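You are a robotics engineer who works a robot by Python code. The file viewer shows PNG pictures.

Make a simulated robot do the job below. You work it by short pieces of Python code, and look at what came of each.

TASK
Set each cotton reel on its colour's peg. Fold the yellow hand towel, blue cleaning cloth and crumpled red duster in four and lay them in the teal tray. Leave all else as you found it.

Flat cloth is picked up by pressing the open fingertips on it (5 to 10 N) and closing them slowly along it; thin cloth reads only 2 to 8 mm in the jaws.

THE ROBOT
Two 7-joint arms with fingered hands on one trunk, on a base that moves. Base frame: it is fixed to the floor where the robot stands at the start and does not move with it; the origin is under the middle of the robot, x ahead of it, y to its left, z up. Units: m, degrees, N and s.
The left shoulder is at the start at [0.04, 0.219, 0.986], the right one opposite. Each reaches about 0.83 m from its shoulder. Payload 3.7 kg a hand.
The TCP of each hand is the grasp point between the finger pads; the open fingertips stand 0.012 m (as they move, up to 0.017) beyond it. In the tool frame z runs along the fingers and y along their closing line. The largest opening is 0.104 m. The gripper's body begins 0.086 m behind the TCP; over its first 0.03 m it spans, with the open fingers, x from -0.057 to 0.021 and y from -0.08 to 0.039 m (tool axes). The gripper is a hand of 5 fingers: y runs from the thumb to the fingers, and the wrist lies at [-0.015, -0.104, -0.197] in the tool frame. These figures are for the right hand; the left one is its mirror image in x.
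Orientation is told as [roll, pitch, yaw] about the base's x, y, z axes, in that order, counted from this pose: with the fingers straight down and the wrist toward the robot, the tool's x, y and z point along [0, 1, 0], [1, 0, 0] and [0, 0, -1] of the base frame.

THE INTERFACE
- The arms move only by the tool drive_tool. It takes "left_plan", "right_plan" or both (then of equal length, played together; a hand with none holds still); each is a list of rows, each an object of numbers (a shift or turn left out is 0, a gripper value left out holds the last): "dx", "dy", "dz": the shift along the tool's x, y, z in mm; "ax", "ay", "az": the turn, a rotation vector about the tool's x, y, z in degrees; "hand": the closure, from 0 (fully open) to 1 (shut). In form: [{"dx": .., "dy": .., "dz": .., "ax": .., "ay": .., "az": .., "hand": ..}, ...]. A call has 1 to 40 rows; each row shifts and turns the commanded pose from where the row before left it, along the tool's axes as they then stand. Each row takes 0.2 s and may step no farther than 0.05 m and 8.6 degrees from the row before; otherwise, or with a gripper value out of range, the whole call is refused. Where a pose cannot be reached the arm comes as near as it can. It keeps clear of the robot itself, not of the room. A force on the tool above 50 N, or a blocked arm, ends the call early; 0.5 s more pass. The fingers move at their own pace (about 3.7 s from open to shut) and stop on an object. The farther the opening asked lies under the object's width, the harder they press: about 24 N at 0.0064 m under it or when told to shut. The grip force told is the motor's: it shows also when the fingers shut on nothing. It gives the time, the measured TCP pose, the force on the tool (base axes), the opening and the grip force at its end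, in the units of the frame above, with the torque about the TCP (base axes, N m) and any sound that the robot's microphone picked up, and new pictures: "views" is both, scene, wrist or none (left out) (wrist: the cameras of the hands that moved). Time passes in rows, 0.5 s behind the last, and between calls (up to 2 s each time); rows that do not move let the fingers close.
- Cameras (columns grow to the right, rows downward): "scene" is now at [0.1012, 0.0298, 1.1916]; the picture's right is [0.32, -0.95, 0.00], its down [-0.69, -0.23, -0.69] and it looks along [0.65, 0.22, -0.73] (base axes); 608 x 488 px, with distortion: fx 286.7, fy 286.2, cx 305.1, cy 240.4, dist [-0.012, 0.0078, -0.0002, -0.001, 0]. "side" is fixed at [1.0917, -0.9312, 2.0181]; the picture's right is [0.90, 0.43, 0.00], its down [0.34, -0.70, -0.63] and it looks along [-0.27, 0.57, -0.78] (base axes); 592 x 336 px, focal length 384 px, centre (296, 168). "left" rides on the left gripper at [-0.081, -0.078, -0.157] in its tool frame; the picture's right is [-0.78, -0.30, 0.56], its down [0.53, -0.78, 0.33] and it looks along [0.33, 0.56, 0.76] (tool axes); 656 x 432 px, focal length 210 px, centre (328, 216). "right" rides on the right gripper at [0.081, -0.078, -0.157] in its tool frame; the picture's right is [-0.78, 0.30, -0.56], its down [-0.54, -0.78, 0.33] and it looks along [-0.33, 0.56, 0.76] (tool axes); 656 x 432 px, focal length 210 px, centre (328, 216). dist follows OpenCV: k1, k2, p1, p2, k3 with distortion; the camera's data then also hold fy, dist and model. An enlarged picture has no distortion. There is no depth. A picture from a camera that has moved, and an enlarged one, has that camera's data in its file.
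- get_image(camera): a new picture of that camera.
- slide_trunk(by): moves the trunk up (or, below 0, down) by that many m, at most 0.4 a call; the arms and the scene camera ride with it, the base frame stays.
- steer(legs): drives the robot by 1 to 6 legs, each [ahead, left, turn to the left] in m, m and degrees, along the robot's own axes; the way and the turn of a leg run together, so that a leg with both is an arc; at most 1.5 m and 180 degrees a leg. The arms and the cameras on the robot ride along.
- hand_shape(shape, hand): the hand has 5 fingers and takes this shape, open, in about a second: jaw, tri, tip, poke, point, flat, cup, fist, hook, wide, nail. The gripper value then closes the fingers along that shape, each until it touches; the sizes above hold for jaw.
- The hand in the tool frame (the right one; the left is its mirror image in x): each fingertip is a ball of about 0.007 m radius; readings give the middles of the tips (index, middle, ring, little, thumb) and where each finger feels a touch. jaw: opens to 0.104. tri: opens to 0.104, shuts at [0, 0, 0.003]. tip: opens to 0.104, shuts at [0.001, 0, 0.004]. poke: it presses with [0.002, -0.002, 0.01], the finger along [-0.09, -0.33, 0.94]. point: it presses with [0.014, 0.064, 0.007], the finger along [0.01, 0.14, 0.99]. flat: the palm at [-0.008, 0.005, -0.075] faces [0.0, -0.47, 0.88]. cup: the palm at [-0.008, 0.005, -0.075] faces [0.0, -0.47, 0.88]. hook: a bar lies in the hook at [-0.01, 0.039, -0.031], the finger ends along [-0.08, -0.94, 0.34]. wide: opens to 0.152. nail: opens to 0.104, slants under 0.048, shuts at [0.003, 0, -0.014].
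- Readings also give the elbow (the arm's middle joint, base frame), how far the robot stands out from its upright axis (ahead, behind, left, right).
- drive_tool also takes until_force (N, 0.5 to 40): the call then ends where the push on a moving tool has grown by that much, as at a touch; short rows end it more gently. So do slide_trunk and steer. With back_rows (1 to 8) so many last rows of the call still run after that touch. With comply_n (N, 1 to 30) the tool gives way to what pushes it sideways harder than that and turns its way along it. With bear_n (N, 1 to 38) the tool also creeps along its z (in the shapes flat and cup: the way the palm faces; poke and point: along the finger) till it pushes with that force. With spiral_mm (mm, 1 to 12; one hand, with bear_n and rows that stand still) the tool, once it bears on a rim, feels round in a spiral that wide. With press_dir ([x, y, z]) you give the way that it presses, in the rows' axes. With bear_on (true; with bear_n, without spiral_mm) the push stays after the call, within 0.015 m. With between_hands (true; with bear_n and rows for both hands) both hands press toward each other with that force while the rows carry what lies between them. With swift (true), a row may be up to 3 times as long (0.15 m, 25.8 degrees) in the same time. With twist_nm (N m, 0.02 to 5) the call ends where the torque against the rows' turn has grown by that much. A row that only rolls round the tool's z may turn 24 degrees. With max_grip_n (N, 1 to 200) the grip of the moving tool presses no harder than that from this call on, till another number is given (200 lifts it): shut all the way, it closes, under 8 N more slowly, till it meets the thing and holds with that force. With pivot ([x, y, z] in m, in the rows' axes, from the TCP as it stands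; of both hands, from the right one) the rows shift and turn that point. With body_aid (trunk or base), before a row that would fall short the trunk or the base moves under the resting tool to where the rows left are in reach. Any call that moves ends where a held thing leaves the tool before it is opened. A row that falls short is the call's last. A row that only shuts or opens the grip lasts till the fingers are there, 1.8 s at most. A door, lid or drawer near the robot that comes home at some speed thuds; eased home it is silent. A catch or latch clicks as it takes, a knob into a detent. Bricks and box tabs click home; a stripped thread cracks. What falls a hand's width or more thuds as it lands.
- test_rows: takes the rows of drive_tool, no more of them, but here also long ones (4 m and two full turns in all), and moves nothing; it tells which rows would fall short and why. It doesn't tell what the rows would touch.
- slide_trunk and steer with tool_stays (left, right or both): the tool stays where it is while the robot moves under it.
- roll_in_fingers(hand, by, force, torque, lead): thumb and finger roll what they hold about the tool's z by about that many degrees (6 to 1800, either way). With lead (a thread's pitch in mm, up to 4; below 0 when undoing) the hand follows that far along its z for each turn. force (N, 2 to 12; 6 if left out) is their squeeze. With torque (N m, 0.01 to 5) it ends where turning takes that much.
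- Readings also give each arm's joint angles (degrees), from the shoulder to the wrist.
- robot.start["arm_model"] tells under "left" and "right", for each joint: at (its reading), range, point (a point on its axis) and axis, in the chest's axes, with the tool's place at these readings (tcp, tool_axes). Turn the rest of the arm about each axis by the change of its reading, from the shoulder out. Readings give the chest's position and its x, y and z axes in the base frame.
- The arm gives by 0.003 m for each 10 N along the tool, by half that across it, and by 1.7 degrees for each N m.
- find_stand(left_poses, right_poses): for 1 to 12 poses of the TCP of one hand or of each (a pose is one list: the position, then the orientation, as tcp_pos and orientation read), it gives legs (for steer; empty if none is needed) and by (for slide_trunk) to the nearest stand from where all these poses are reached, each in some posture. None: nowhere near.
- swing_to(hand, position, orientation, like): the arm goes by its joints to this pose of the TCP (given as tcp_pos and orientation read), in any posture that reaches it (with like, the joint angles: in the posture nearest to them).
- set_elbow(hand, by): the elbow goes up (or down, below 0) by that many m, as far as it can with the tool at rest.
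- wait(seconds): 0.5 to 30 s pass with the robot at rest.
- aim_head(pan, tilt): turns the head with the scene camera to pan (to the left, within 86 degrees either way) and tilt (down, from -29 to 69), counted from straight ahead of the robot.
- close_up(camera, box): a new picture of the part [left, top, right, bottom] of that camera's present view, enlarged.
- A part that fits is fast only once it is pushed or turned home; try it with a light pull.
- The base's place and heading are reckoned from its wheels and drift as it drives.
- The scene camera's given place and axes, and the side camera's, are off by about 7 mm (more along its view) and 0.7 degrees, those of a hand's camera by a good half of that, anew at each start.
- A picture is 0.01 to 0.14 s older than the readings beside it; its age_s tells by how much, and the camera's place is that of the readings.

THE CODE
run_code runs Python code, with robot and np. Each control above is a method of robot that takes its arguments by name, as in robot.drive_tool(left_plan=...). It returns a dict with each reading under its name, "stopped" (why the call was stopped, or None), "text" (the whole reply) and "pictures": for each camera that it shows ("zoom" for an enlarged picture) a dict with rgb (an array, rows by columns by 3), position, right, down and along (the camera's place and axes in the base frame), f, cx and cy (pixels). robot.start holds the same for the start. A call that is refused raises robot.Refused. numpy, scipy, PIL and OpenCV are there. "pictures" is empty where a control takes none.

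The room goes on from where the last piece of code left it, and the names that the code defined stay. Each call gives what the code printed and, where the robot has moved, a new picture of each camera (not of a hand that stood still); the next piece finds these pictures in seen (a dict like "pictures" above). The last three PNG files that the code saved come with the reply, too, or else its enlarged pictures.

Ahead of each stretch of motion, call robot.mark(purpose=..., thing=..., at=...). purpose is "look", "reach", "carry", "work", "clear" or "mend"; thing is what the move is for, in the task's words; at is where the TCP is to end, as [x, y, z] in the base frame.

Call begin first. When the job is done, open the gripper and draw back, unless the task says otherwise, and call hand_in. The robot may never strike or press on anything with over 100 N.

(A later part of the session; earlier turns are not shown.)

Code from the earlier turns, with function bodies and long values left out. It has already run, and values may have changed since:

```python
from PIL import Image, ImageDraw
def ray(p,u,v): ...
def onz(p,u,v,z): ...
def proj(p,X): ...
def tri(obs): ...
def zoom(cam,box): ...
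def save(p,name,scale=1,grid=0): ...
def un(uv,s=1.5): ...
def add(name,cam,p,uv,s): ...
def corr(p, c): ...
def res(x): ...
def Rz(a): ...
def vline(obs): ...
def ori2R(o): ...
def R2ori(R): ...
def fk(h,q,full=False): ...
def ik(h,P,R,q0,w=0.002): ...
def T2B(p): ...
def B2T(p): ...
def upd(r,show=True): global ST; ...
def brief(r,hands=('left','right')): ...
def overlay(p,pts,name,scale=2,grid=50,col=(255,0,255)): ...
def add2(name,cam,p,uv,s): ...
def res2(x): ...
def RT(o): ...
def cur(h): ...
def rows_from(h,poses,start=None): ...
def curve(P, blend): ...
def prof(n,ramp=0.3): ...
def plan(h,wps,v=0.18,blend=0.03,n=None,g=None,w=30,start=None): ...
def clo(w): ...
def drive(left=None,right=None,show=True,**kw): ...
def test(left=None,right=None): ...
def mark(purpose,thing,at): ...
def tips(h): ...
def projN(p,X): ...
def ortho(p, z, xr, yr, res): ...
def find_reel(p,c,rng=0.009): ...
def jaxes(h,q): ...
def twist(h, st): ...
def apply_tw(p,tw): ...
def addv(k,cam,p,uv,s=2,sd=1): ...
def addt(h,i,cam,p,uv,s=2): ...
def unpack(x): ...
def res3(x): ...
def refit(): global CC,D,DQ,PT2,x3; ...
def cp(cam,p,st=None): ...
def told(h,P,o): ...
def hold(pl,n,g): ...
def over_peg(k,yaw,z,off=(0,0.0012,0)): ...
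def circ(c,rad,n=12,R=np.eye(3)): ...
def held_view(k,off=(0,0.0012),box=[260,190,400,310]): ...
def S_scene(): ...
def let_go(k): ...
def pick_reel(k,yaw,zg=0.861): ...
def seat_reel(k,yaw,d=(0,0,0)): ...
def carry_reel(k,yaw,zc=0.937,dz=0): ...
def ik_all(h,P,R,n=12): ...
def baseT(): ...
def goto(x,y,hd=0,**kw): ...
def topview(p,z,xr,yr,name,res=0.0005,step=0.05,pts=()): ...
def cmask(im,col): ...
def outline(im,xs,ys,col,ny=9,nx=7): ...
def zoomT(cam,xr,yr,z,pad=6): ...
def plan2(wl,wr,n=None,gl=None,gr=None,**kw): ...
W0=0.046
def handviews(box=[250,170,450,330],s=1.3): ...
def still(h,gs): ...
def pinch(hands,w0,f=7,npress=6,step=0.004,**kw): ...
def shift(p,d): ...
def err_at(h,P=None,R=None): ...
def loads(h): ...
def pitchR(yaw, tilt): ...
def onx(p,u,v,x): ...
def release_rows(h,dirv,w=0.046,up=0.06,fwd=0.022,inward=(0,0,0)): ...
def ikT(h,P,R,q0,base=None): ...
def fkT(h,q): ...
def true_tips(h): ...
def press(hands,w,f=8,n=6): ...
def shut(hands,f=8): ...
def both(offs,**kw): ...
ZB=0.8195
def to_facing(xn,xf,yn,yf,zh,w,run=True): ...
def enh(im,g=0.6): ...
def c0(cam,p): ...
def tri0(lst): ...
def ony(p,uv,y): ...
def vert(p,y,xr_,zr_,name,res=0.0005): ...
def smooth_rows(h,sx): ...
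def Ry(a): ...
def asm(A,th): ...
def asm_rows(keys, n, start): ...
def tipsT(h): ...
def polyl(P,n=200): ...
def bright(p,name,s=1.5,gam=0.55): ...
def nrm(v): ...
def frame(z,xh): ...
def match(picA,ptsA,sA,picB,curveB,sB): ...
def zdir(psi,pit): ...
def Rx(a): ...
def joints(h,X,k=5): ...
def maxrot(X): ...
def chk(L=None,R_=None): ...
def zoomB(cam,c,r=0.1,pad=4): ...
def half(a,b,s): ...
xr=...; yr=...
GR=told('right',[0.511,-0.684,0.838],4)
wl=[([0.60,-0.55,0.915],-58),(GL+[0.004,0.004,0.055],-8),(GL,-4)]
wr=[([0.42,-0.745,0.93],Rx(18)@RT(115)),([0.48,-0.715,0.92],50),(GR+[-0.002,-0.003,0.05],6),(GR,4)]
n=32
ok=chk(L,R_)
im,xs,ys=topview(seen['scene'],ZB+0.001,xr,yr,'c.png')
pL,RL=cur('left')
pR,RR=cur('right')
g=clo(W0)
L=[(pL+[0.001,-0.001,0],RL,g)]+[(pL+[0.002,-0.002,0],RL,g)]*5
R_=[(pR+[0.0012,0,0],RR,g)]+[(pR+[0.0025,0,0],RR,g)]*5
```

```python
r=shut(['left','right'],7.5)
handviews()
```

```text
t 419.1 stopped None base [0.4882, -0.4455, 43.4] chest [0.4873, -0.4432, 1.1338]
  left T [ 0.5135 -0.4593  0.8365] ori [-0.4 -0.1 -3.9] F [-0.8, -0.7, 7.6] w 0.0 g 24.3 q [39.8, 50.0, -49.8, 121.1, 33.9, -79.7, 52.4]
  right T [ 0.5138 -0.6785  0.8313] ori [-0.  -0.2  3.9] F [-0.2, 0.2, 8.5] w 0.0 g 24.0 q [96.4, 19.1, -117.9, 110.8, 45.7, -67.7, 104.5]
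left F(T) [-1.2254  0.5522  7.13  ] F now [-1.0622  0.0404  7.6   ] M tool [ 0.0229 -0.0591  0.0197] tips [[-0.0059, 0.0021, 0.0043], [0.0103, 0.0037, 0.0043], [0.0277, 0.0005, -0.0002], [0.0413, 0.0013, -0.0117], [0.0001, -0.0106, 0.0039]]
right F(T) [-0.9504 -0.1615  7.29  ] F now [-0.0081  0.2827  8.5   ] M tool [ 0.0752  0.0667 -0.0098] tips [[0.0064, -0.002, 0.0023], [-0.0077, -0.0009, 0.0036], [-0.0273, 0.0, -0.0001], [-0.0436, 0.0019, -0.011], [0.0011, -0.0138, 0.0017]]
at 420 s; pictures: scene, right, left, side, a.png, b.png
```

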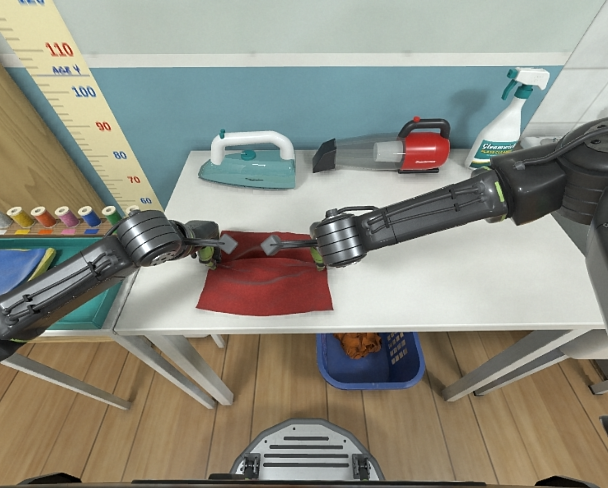

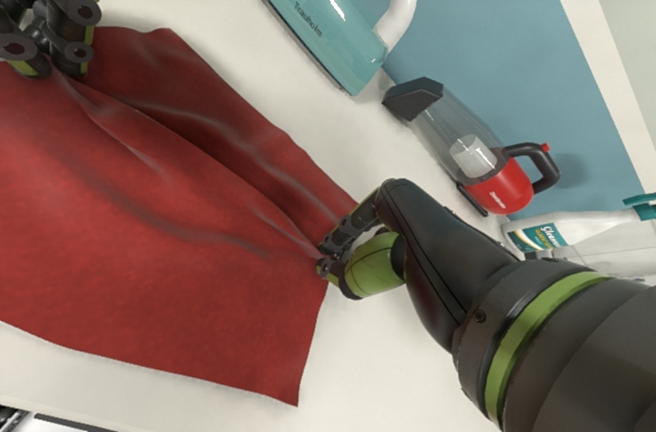

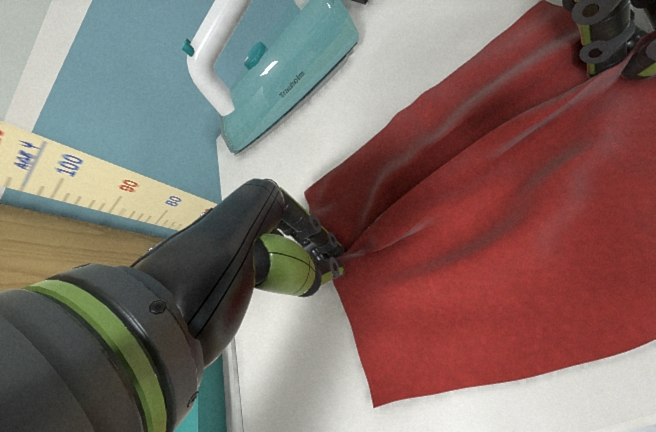

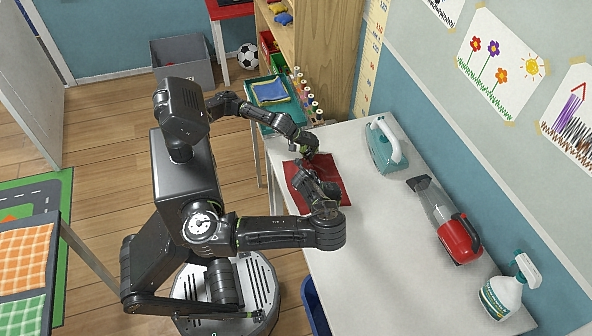

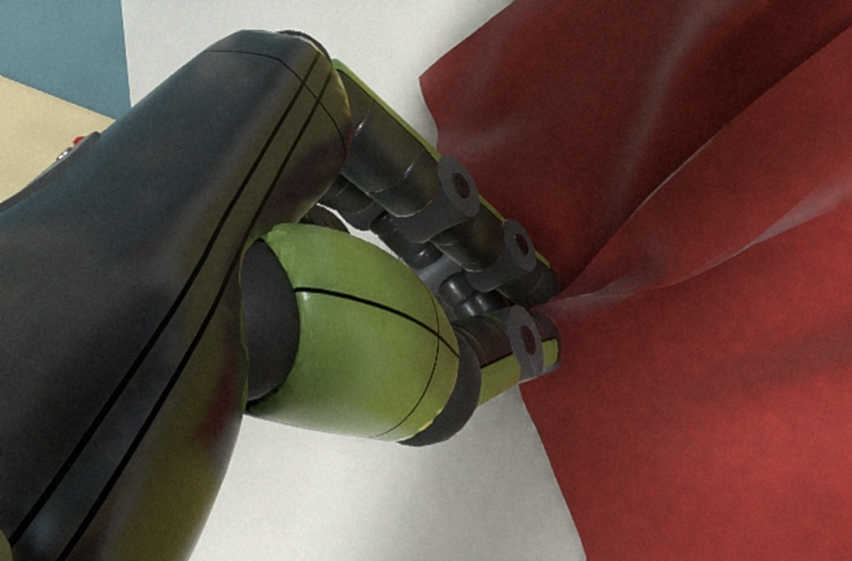

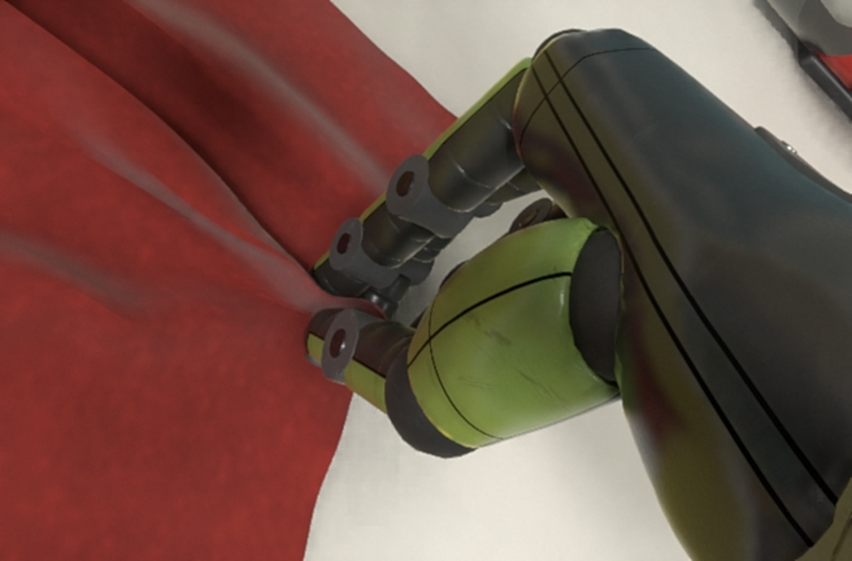

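```python
pL,RL=cur('left');pR,RR=cur('right')
TL=np.array([0.480,pL[1]+0.001,0.977]);TR=np.array([0.485,pR[1]-0.001,0.973])
L,R_=plan2([(pL+[0,0,0.07],-4),(TL,-4)],[(pR+[0,0,0.07],4),(TR,4)],v=0.12,blend=0.04)
if chk(L,R_):
    mark('work','crumpled red duster',TR)
    r=drive(L,R_)
```

```text
9 [np.float64(0.1), np.float64(0.1)] ['every row is in reach']
t 422.9 stopped None base [0.4882, -0.4455, 43.4] chest [0.4886, -0.4419, 1.1322]
  left T [ 0.4808 -0.458   0.9727] ori [ 0.   0.  -4.1] F [0.0, 0.1, -0.1] w 0.0 g 24.5 q [55.6, 50.1, -40.0, 131.3, 52.9, -101.5, 54.2]
  right T [ 0.4856 -0.6805  0.9694] ori [-0.2  0.4  3.8] F [-0.3, 0.2, 0.2] w 0.0 g 24.1 q [113.1, 23.5, -106.6, 119.7, 67.3, -75.6, 97.3]
at 423 s; pictures: scene, right, left, side
```

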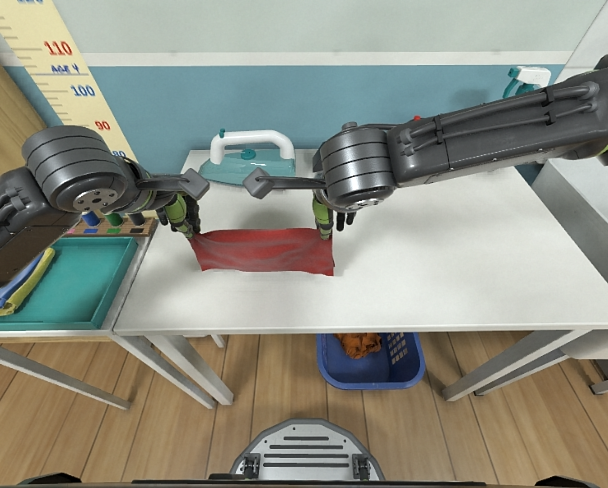

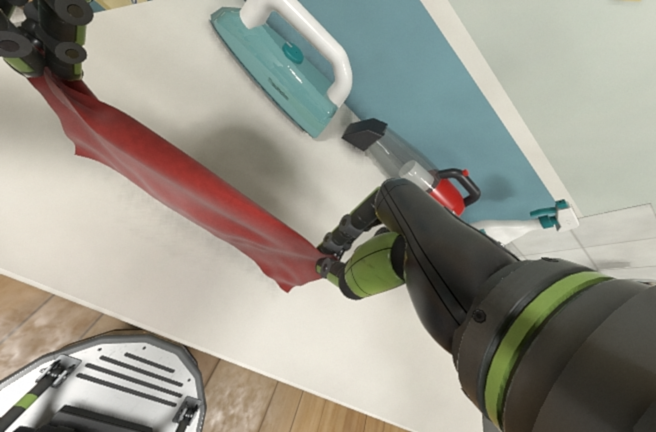

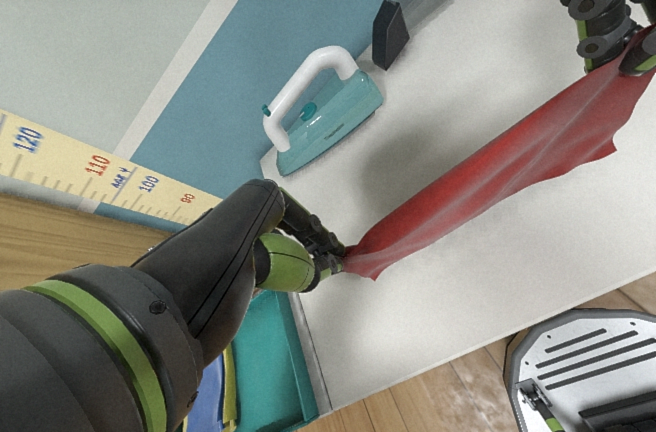

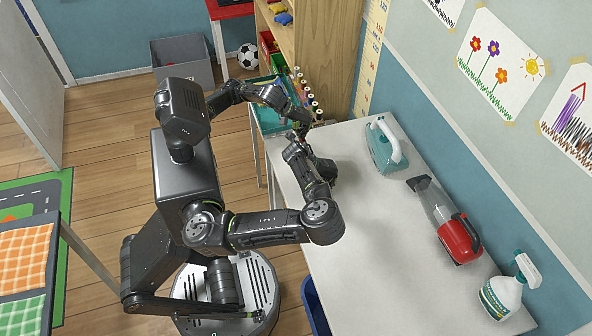

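```python
save(zoom('scene',[170,190,370,300]),'a.png',1.6)
save(zoom('left',[320,20,656,300]),'b.png',1.4)
save(zoom('right',[0,20,340,310]),'c.png',1.4)
print(tipsT('left')[4],tipsT('right')[4])
```

```text
[ 0.4744 -0.4536  0.965 ] [ 0.472  -0.6848  0.9667]
at 424 s; pictures: a.png, b.png, c.png
```

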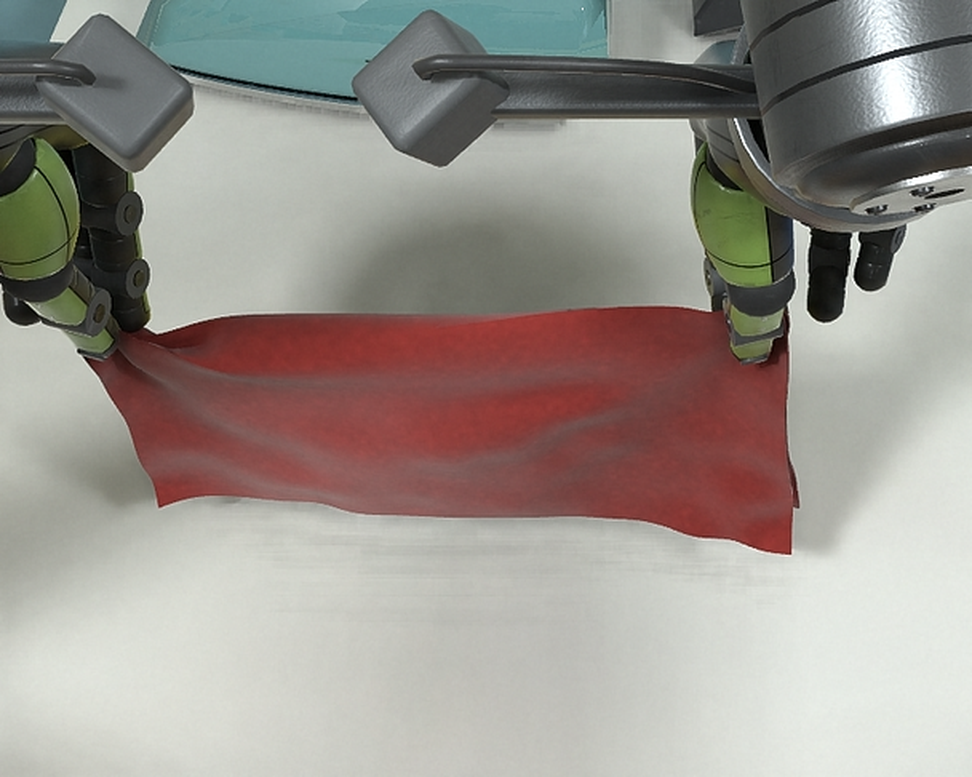

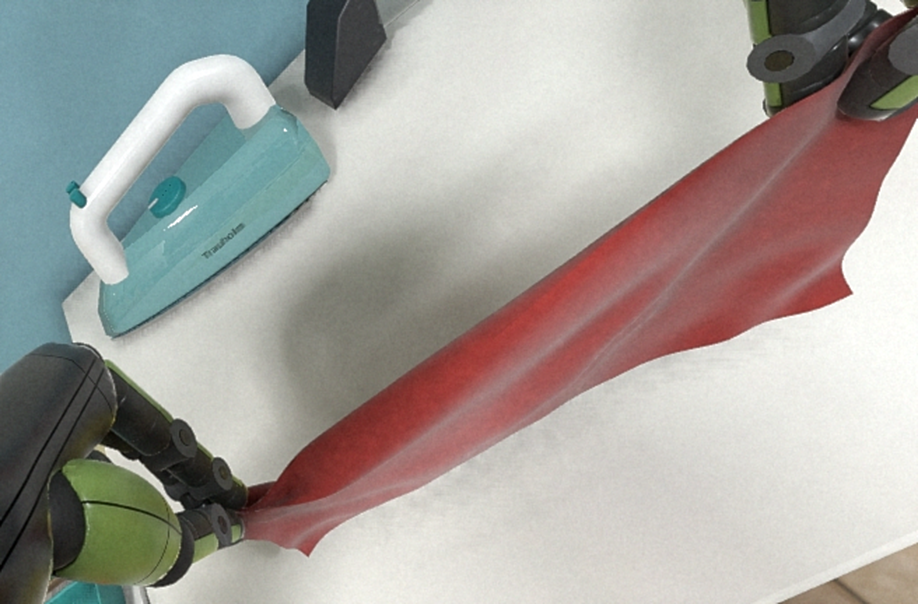

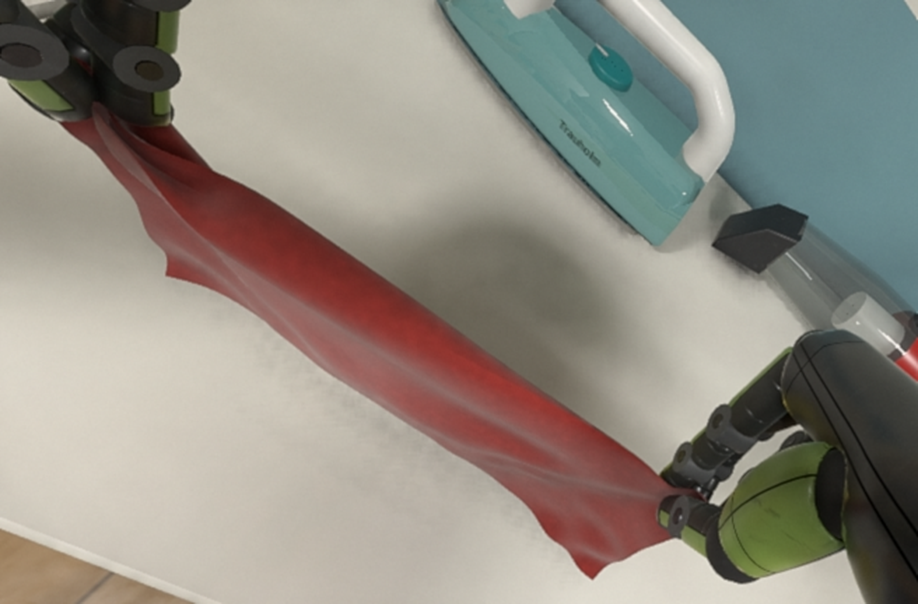

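```python
pL,RL=cur('left');pR,RR=cur('right')
seq=[(0.026,0.947),(0.075,0.912),(0.136,0.850),(0.153,0.8378)]
L,R_=plan2([([pL[0]+a,pL[1],z+0.0038],-4) for a,z in seq],[([pR[0]+a-0.002*i/3,pR[1],z],4) for i,(a,z) in enumerate(seq)],v=0.11,blend=0.03)
if chk(L,R_):
    mark('work','crumpled red duster',R_[-1][0])
    r=drive(L,R_)
    topview(seen['scene'],ZB+0.003,xr,yr,'c.png')
    topview(seen['left'],ZB+0.003,xr,yr,'a.png')
    topview(seen['right'],ZB+0.003,xr,yr,'b.png')
```

```text
13 [np.float64(0.0), np.float64(0.2)] ['every row is in reach']
t 427.2 stopped None base [0.4882, -0.4455, 43.4] chest [0.489, -0.4416, 1.1338]
  left T [ 0.6327 -0.4573  0.8424] ori [ 0.   0.3 -4. ] F [0.1, -1.8, 2.5] w 0.0 g 24.0 q [51.1, 37.0, -49.5, 93.3, 37.6, -74.8, 37.6]
  right T [ 0.6366 -0.679   0.8387] ori [ 0.2 -0.3  3.9] F [-1.1, 1.0, 0.2] w 0.0 g 24.3 q [94.4, 14.9, -115.1, 83.0, 56.8, -54.6, 82.5]
at 427 s; pictures: scene, right, left, side, c.png, a.png, b.png
```

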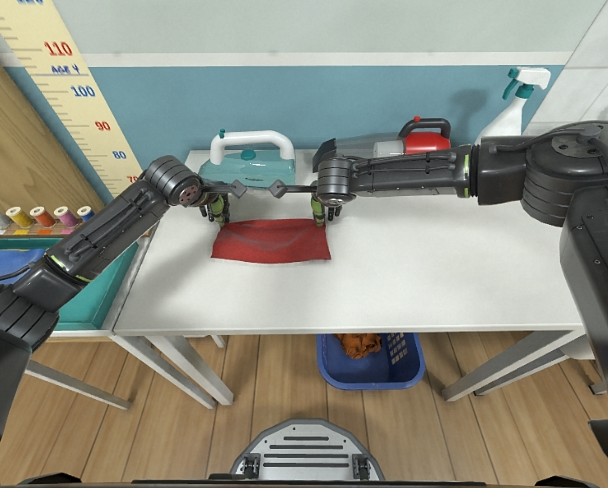

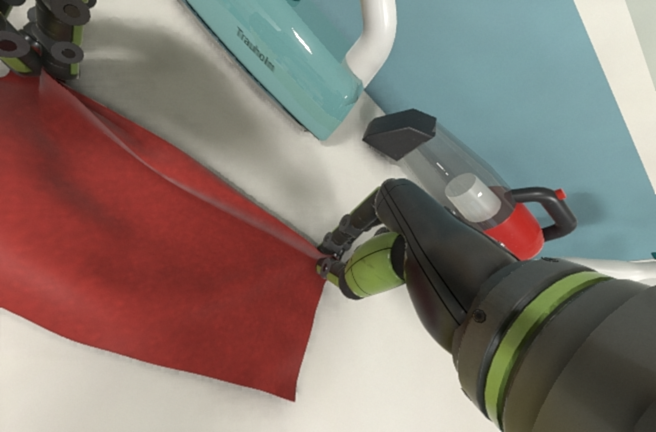

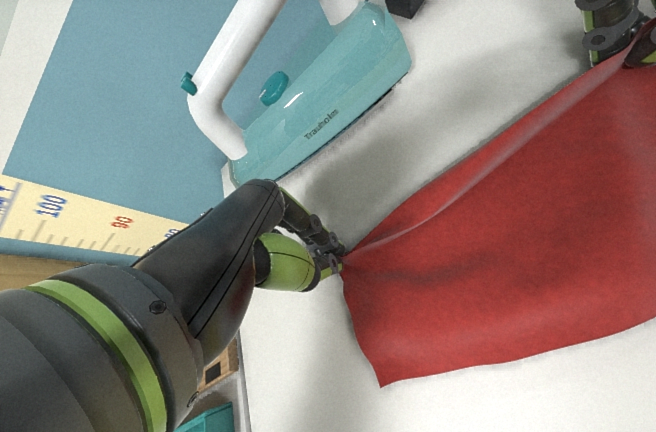

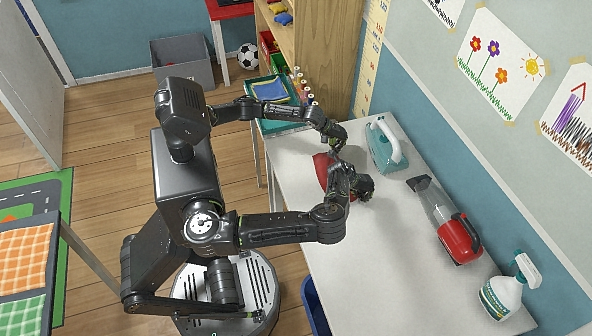

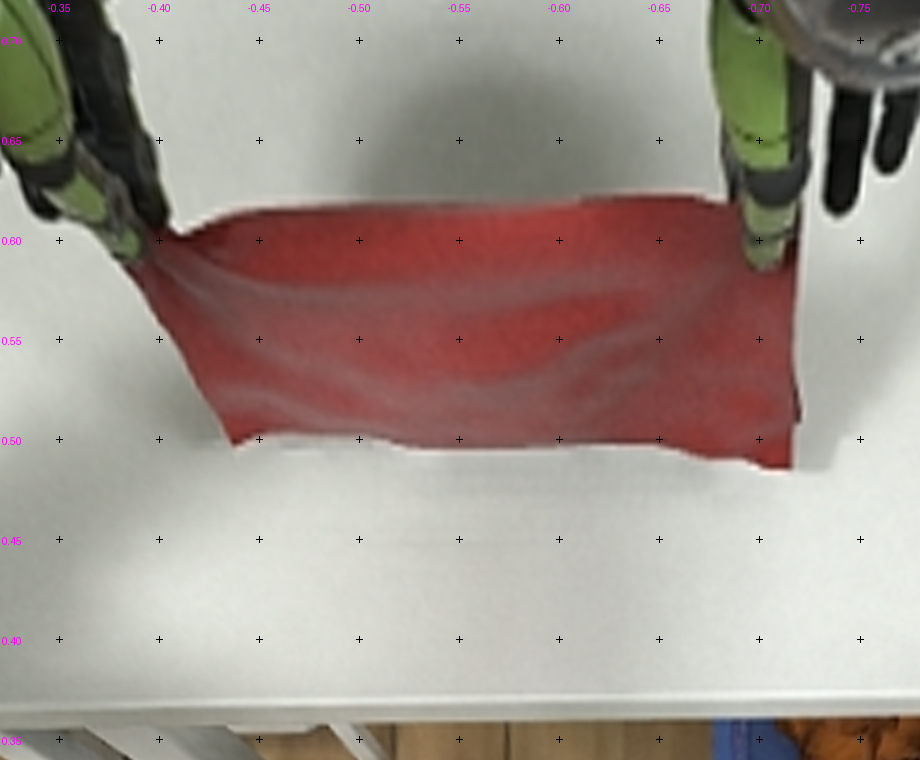

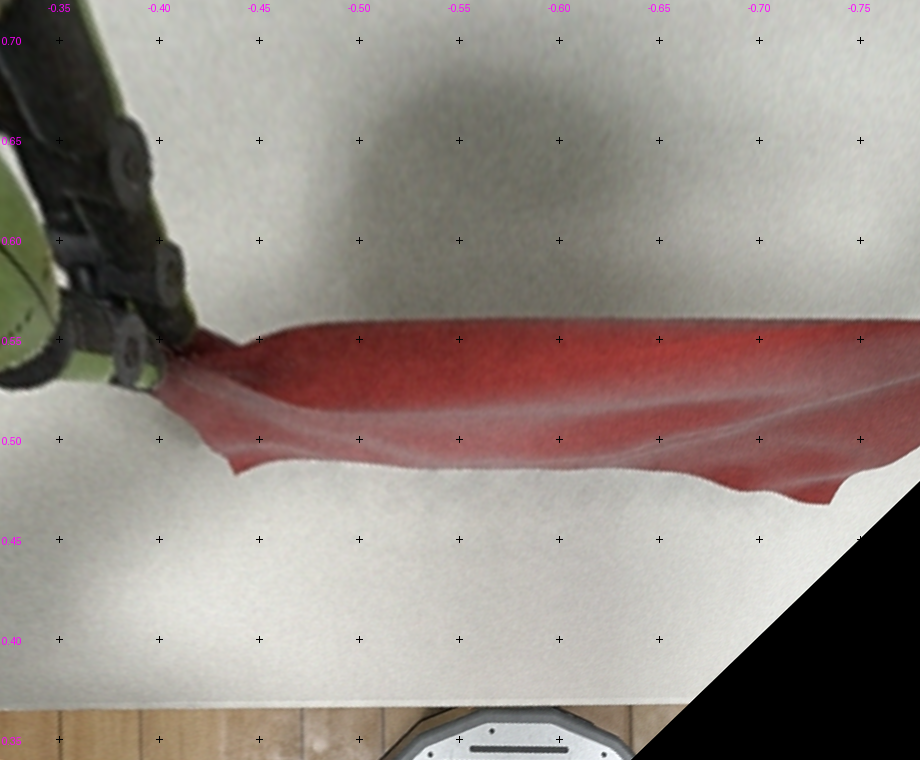

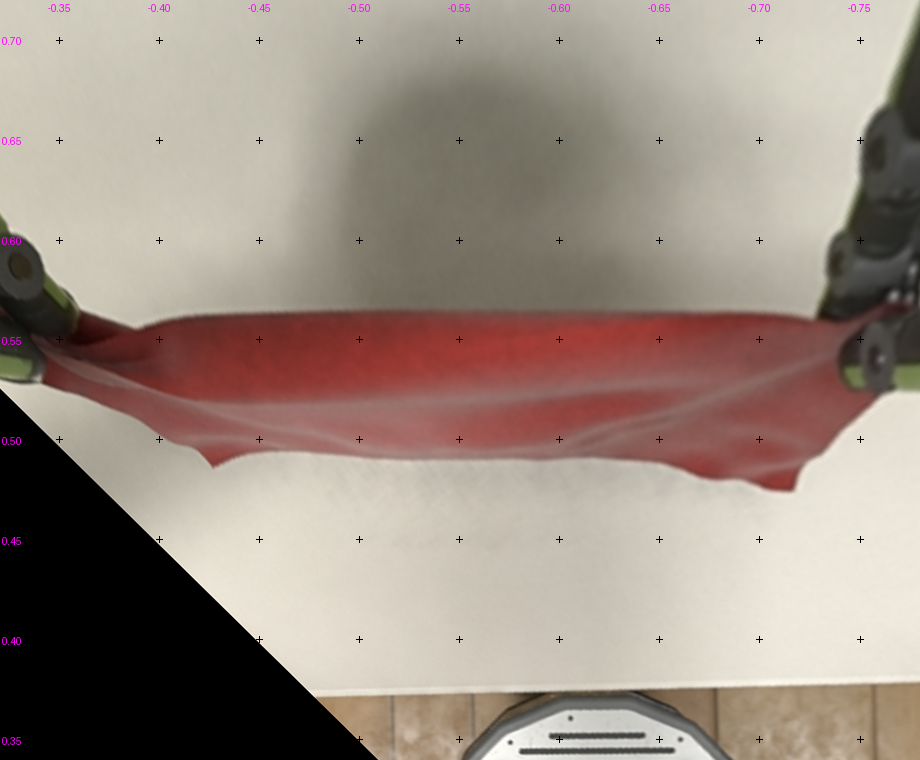

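```python
save(zoom('scene',[195,200,345,280]),'a.png',1.8)
topview(seen['left'],ZB+0.003,(0.45,0.70),yr,'b.png',res=0.0004)
topview(seen['right'],ZB+0.003,(0.45,0.70),yr,'c.png',res=0.0004)
```

```text
at 428 s; pictures: a.png, b.png, c.png
```

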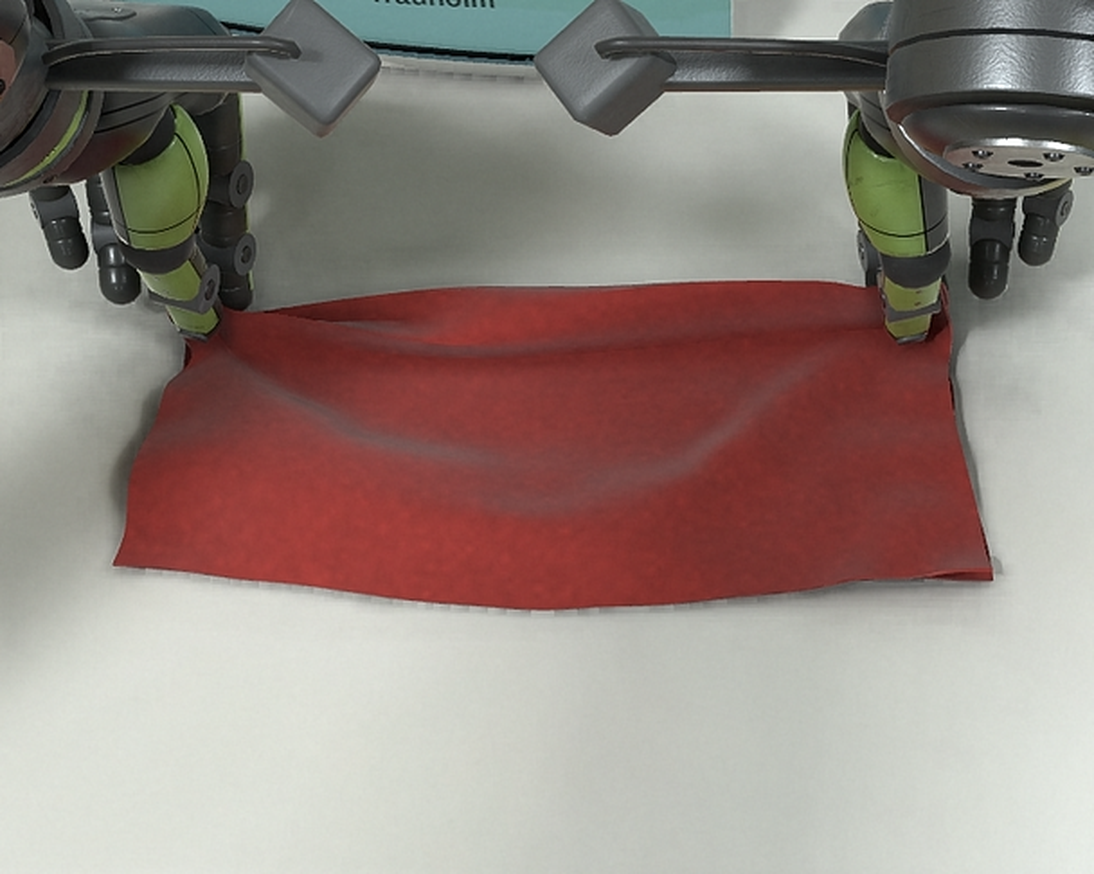

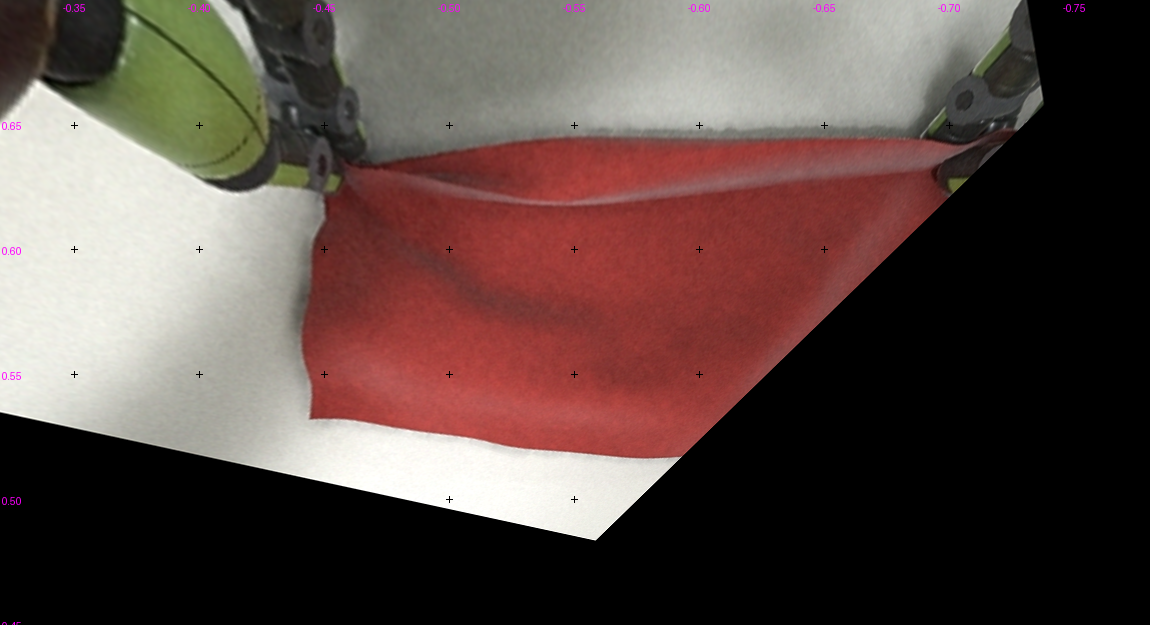

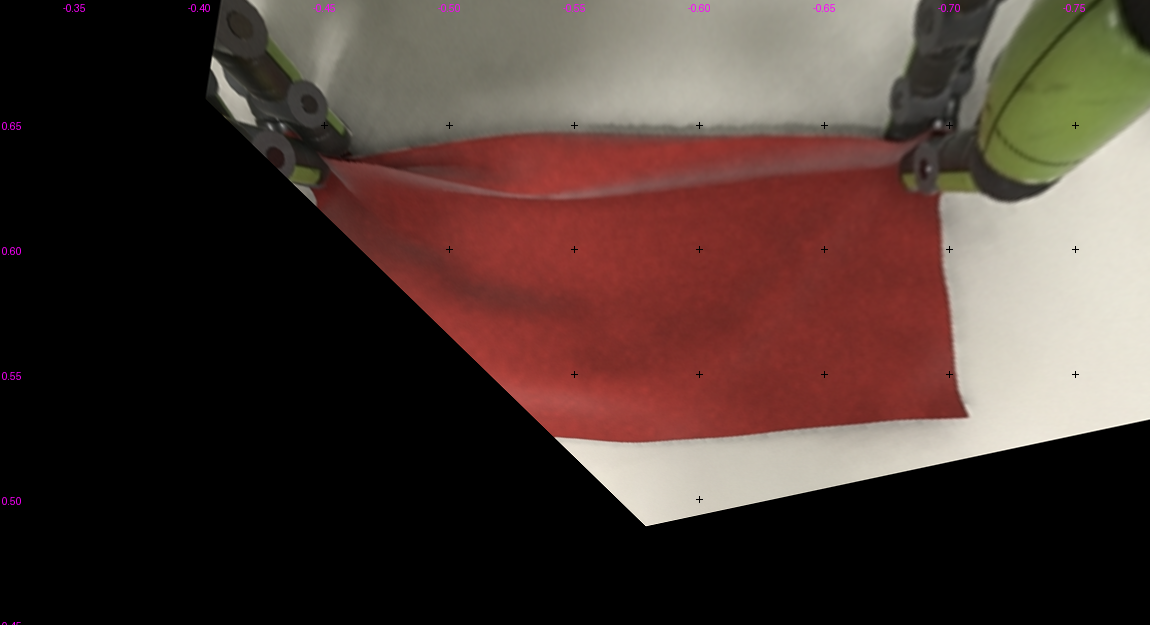

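```python
for h in ('left','right'): print(B2T(seen[h]['position']) if np.ndim(B2T(seen[h]['position']))==1 else None)
```

```text
[ 0.5506 -0.533   1.    ]
[ 0.5526 -0.6038  0.9953]
at 428 s; pictures: none, as the robot has not moved
```

```python
from scipy import ndimage as ndi
XR=(0.51,0.66);YR=(-0.62,-0.52)
def avgzoom(cam,n=4):
    ps=[zoomT(cam,XR,YR,0.825) for _ in range(n)]
    p=dict(ps[0]);p['rgb']=np.mean([q['rgb'].astype(np.float32) for q in ps],0);return p
pl=avgzoom('left');pr=avgzoom('right')
print(pl['rgb'].shape,pr['rgb'].shape)
def hp(im):
    a=im[...,0].astype(np.float32);a=ndi.gaussian_filter(a,1.2);return a-ndi.gaussian_filter(a,8)
zs=np.arange(0.805,0.865,0.001)
res=0.0004
best=None
A_=[hp(ortho(pl,z,XR,YR,res)[0]) for z in zs];B_=[hp(ortho(pr,z,XR,YR,res)[0]) for z in zs]
out={}
for sh in range(-24,25,2):
    C=[]
    for a,b in zip(A_,B_):
        b=np.roll(b,sh,0);f=lambda x:ndi.uniform_filter(x,(21,71))
        C.append(f(a*b)/np.sqrt(f(a*a)*f(b*b)+1e-6))
    C=np.array(C);out[sh]=C
    print(sh,round(float(C.max(0)[100:300,80:170].mean()),3),end='; ')
Image.fromarray(np.clip(np.hstack([A_[20],B_[20]])*20+128,0,255).astype(np.uint8)).resize((1000,750)).save('a.png')
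```

```text
(432, 656, 3) (432, 656, 3)
-24 0.215; -22 0.243; -20 0.274; -18 0.331; -16 0.4; -14 0.465; -12 0.585; -10 0.814; -8 0.931; -6 0.81; -4 0.551; -2 0.376; 0 0.312; 2 0.282; 4 0.26; 6 0.241; 8 0.225; 10 0.216; 12 0.216; 14 0.215; 16 0.216; 18 0.224; 20 0.241; 22 0.263; 24 0.275;
at 428 s; pictures: a.png
```

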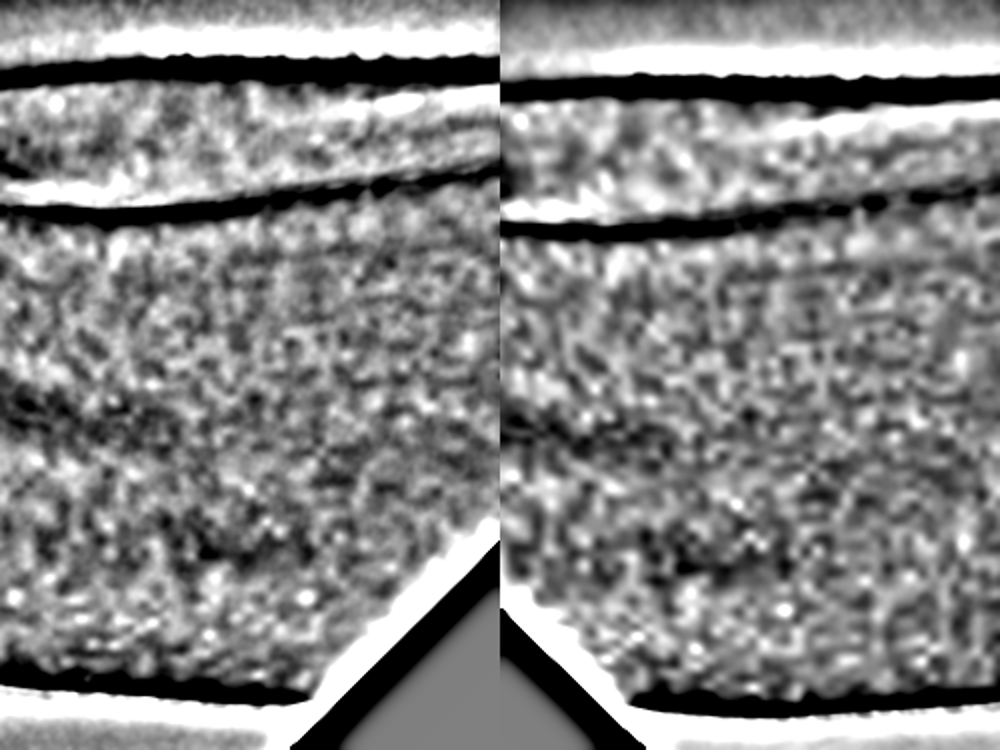

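```python
zs=np.arange(0.795,0.865,0.0005)
A_=[hp(ortho(pl,z,XR,YR,res)[0]) for z in zs];B_=[hp(ortho(pr,z,XR,YR,res)[0]) for z in zs]
xs=np.arange(XR[1],XR[0],-res);ys=np.arange(YR[1],YR[0],-res)
f=lambda x:ndi.uniform_filter(x,(11,51))
CC=[]
for sh in range(-12,-3):
    CC.append([f(a*np.roll(b,sh,0))/np.sqrt(f(a*a)*f(np.roll(b,sh,0)**2)+1e-6) for a,b in zip(A_,B_)])
CC=np.array(CC).max(0)
for i in range(20,len(xs)-10,10):
    print('%.3f'%xs[i],['%.4f(%.2f)'%(zs[CC[:,i,j].argmax()],CC[:,i,j].max()) for j in (50,100,125,150,200)])
```

```text
0.652 ['0.8255(0.98)', '0.8250(0.99)', '0.8265(0.99)', '0.8265(0.99)', '0.8135(0.99)']
0.648 ['0.8330(0.98)', '0.8340(0.99)', '0.8350(1.00)', '0.8320(0.99)', '0.8205(0.99)']
0.644 ['0.8405(0.98)', '0.8395(0.99)', '0.8405(1.00)', '0.8415(0.99)', '0.8320(0.99)']
0.640 ['0.8465(0.98)', '0.8475(0.99)', '0.8485(1.00)', '0.8485(0.99)', '0.8475(0.99)']
0.636 ['0.8415(0.98)', '0.8540(0.99)', '0.8550(0.99)', '0.8540(0.99)', '0.8425(0.99)']
0.632 ['0.8515(0.98)', '0.8490(0.98)', '0.8625(0.99)', '0.8625(0.99)', '0.8495(0.99)']
0.628 ['0.8595(0.98)', '0.8565(0.98)', '0.8565(0.99)', '0.8570(0.99)', '0.8560(0.98)']
0.624 ['0.8645(0.96)', '0.8635(0.98)', '0.8640(0.99)', '0.8645(0.98)', '0.8515(0.95)']
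0.620 ['0.8400(0.96)', '0.8155(0.97)', '0.8195(0.94)', '0.8280(0.94)', '0.8290(0.96)']
0.616 ['0.8260(0.98)', '0.8260(0.99)', '0.8275(0.98)', '0.8275(0.97)', '0.8285(0.93)']
0.612 ['0.8365(0.96)', '0.8265(0.97)', '0.8270(0.97)', '0.8270(0.97)', '0.8270(0.91)']
0.608 ['0.8260(0.97)', '0.8265(0.97)', '0.8270(0.96)', '0.8270(0.96)', '0.8275(0.96)']
0.604 ['0.8265(0.94)', '0.8590(0.95)', '0.8265(0.96)', '0.8270(0.96)', '0.8275(0.96)']
0.600 ['0.8265(0.92)', '0.8265(0.96)', '0.8265(0.96)', '0.8265(0.96)', '0.8275(0.93)']
0.596 ['0.8260(0.97)', '0.8260(0.97)', '0.8265(0.95)', '0.8265(0.91)', '0.8275(0.92)']
0.592 ['0.8255(0.96)', '0.8265(0.96)', '0.8265(0.97)', '0.8265(0.96)', '0.8275(0.92)']
0.588 ['0.8260(0.95)', '0.8260(0.98)', '0.8265(0.97)', '0.8265(0.95)', '0.8280(0.95)']
0.584 ['0.8265(0.98)', '0.8265(0.95)', '0.8265(0.94)', '0.8270(0.95)', '0.8280(0.96)']
0.580 ['0.8275(0.95)', '0.8270(0.93)', '0.8270(0.96)', '0.8275(0.95)', '0.8290(0.96)']
0.576 ['0.8285(0.97)', '0.8280(0.98)', '0.8280(0.97)', '0.8285(0.96)', '0.8295(0.95)']
0.572 ['0.8325(0.96)', '0.8290(0.94)', '0.8290(0.91)', '0.8295(0.93)', '0.8305(0.94)']
0.568 ['0.8645(0.92)', '0.8300(0.96)', '0.8300(0.96)', '0.8305(0.98)', '0.8320(0.97)']
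0.564 ['0.8350(0.98)', '0.8310(0.95)', '0.8305(0.98)', '0.8315(0.96)', '0.8335(0.92)']
0.560 ['0.8360(0.95)', '0.8315(0.93)', '0.8310(0.95)', '0.8325(0.87)', '0.8345(0.93)']
0.556 ['0.8365(0.95)', '0.8330(0.96)', '0.8325(0.96)', '0.8335(0.93)', '0.8355(0.77)']
0.552 ['0.8370(0.98)', '0.8350(0.98)', '0.8335(0.98)', '0.8345(0.95)', '0.8470(0.51)']
0.548 ['0.8370(0.95)', '0.8360(0.99)', '0.8355(0.99)', '0.8355(0.98)', '0.8060(0.49)']
0.544 ['0.8340(0.75)', '0.8360(0.99)', '0.8360(0.99)', '0.8360(0.95)', '0.8490(0.61)']
0.540 ['0.8205(0.65)', '0.8350(0.97)', '0.8350(0.98)', '0.8350(0.97)', '0.8430(0.60)']
0.536 ['0.8120(0.76)', '0.8325(0.95)', '0.8330(0.96)', '0.8330(0.92)', '0.8100(0.42)']
0.532 ['0.7975(0.69)', '0.8305(0.94)', '0.8310(0.96)', '0.8295(0.80)', '0.8095(0.61)']
0.528 ['0.8575(0.48)', '0.8280(0.96)', '0.8290(0.96)', '0.7975(0.47)', '0.8015(0.60)']
0.524 ['0.7955(0.19)', '0.8265(1.00)', '0.8270(0.99)', '0.8055(0.39)', '0.8305(0.43)']
0.520 ['0.8170(0.20)', '0.8215(0.98)', '0.8230(0.97)', '0.8065(0.73)', '0.8225(0.42)']
0.516 ['0.7950(0.37)', '0.8190(0.98)', '0.8140(0.96)', '0.7955(0.91)', '0.8010(0.05)']
at 428 s; pictures: none, as the robot has not moved
```

```python
for xf in (0.66,0.68,0.70,0.72):
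    GL=told('left',[xf,-0.572,0.835],-90);GR=told('right',[0.545,-0.572,0.835],90)
    pL,_=cur('left');pR,_=cur('right')
    L,R_=plan2([(pL+[0.025,0,0.06],-4),([GL[0]+0.003,GL[1]+0.085,0.9],-58),(GL+[0,0.012,0.04],-88),(GL,-90)],[(pR+[0.025,0,0.06],4),([GR[0]+0.008,GR[1]-0.09,0.9],58),(GR+[0,-0.012,0.04],88),(GR,90)],v=0.15,w=38,blend=0.04,n=24)
    print(xf,chk(L,R_))
```

```text
24 [np.float64(6.0), np.float64(6.1)] ['every row is in reach']
0.66 True
24 [np.float64(6.0), np.float64(6.1)] ['every row is in reach']
0.68 True
24 [np.float64(6.0), np.float64(6.1)] ['left hand would fall short: row 19, 20, 21, 22, 24 (row 19: the arm is stretched; short by 0.007 m and 4.0 degrees; no clear posture reaches the last pose from here; it does with the base 0.1 m ahead and 0.0 to the left; it does with the tool turned by [30.0, -1.0, 0.0] degrees about the base axes; with body_aid the robot looks for a place from which the rows are in reach)']
0.7 False
24 [np.float64(6.1), np.float64(6.1)] ['left hand would fall short: row 17, 18, 19, 20, 21, 22 (row 17: the arm is stretched; short by 0.008 m and 3.0 degrees; no clear posture reaches the last pose from here; it does with the base 0.1 m ahead and 0.0 to the left; it does with the tool turned by [21.0, -22.0, 0.0] degrees about the base axes; with body_aid the robot looks for a place from which the rows are in reach)']
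0.72 False
at 428 s; pictures: scene, side
```

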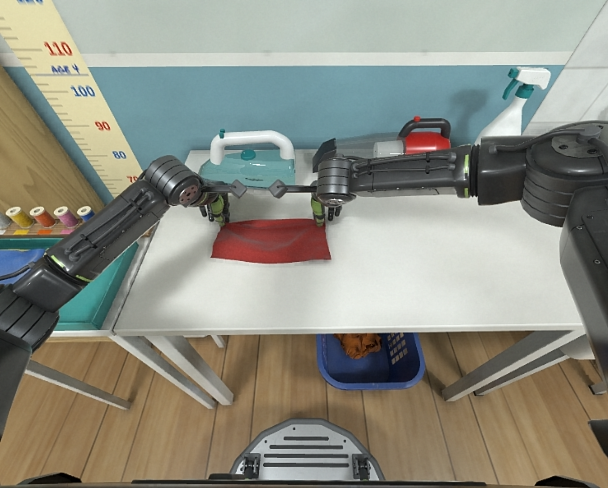

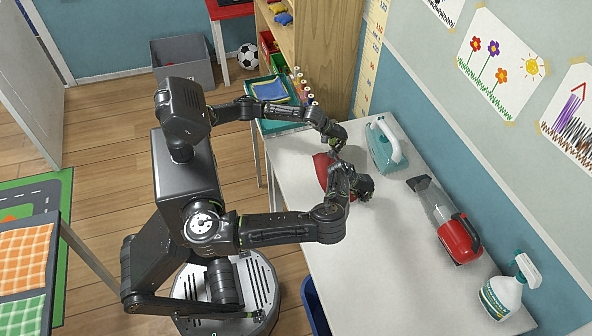

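```python
L=release_rows('left',[1,0,0],fwd=0.028);R_=release_rows('right',[1,0,0],fwd=0.028)
if chk(L,R_):
    mark('clear','crumpled red duster',R_[-1][0])
    r=drive(L,R_)
    save(zoom('scene',[195,195,345,280]),'a.png',1.8)
    pl=cp('left',robot.get_image(camera='left')['pictures']['left']);pr=cp('right',robot.get_image(camera='right')['pictures']['right'])
    topview(pl,ZB+0.003,(0.47,0.72),yr,'b.png',res=0.0004)
    topview(pr,ZB+0.003,(0.47,0.72),yr,'c.png',res=0.0004)
```

```text
12 [np.float64(0.0), np.float64(0.0)] ['every row is in reach']
t 430.5 stopped None base [0.4882, -0.4455, 43.4] chest [0.4896, -0.441, 1.1334]
  left T [ 0.6614 -0.4572  0.9008] ori [ 0.1  0.3 -4. ] F [-0.4, 0.0, -0.1] w 0.0459 g 0.1 q [60.0, 34.4, -49.0, 87.8, 42.1, -79.3, 34.0]
  right T [ 0.6655 -0.68    0.8987] ori [ 0.2 -0.3  3.9] F [0.0, -0.2, 0.3] w 0.0465 g 0.1 q [99.2, 14.2, -111.6, 77.6, 66.2, -56.1, 72.3]
Traceback (most recent call last):
  File "code160", line 6, in <module>
    pl=cp('left',robot.get_image(camera='left')['pictures']['left']);pr=cp('right',robot.get_image(camera='right')['pictures']['right'])
  File "code14", line 72, in cp
    q=corr(p,CC[cam])
             ~~^^^^^
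IndexError: only integers, slices (`:`), ellipsis (`...`), numpy.newaxis (`None`) and integer or boolean arrays are valid indices
at 431 s; pictures: scene, right, left, side, a.png
```

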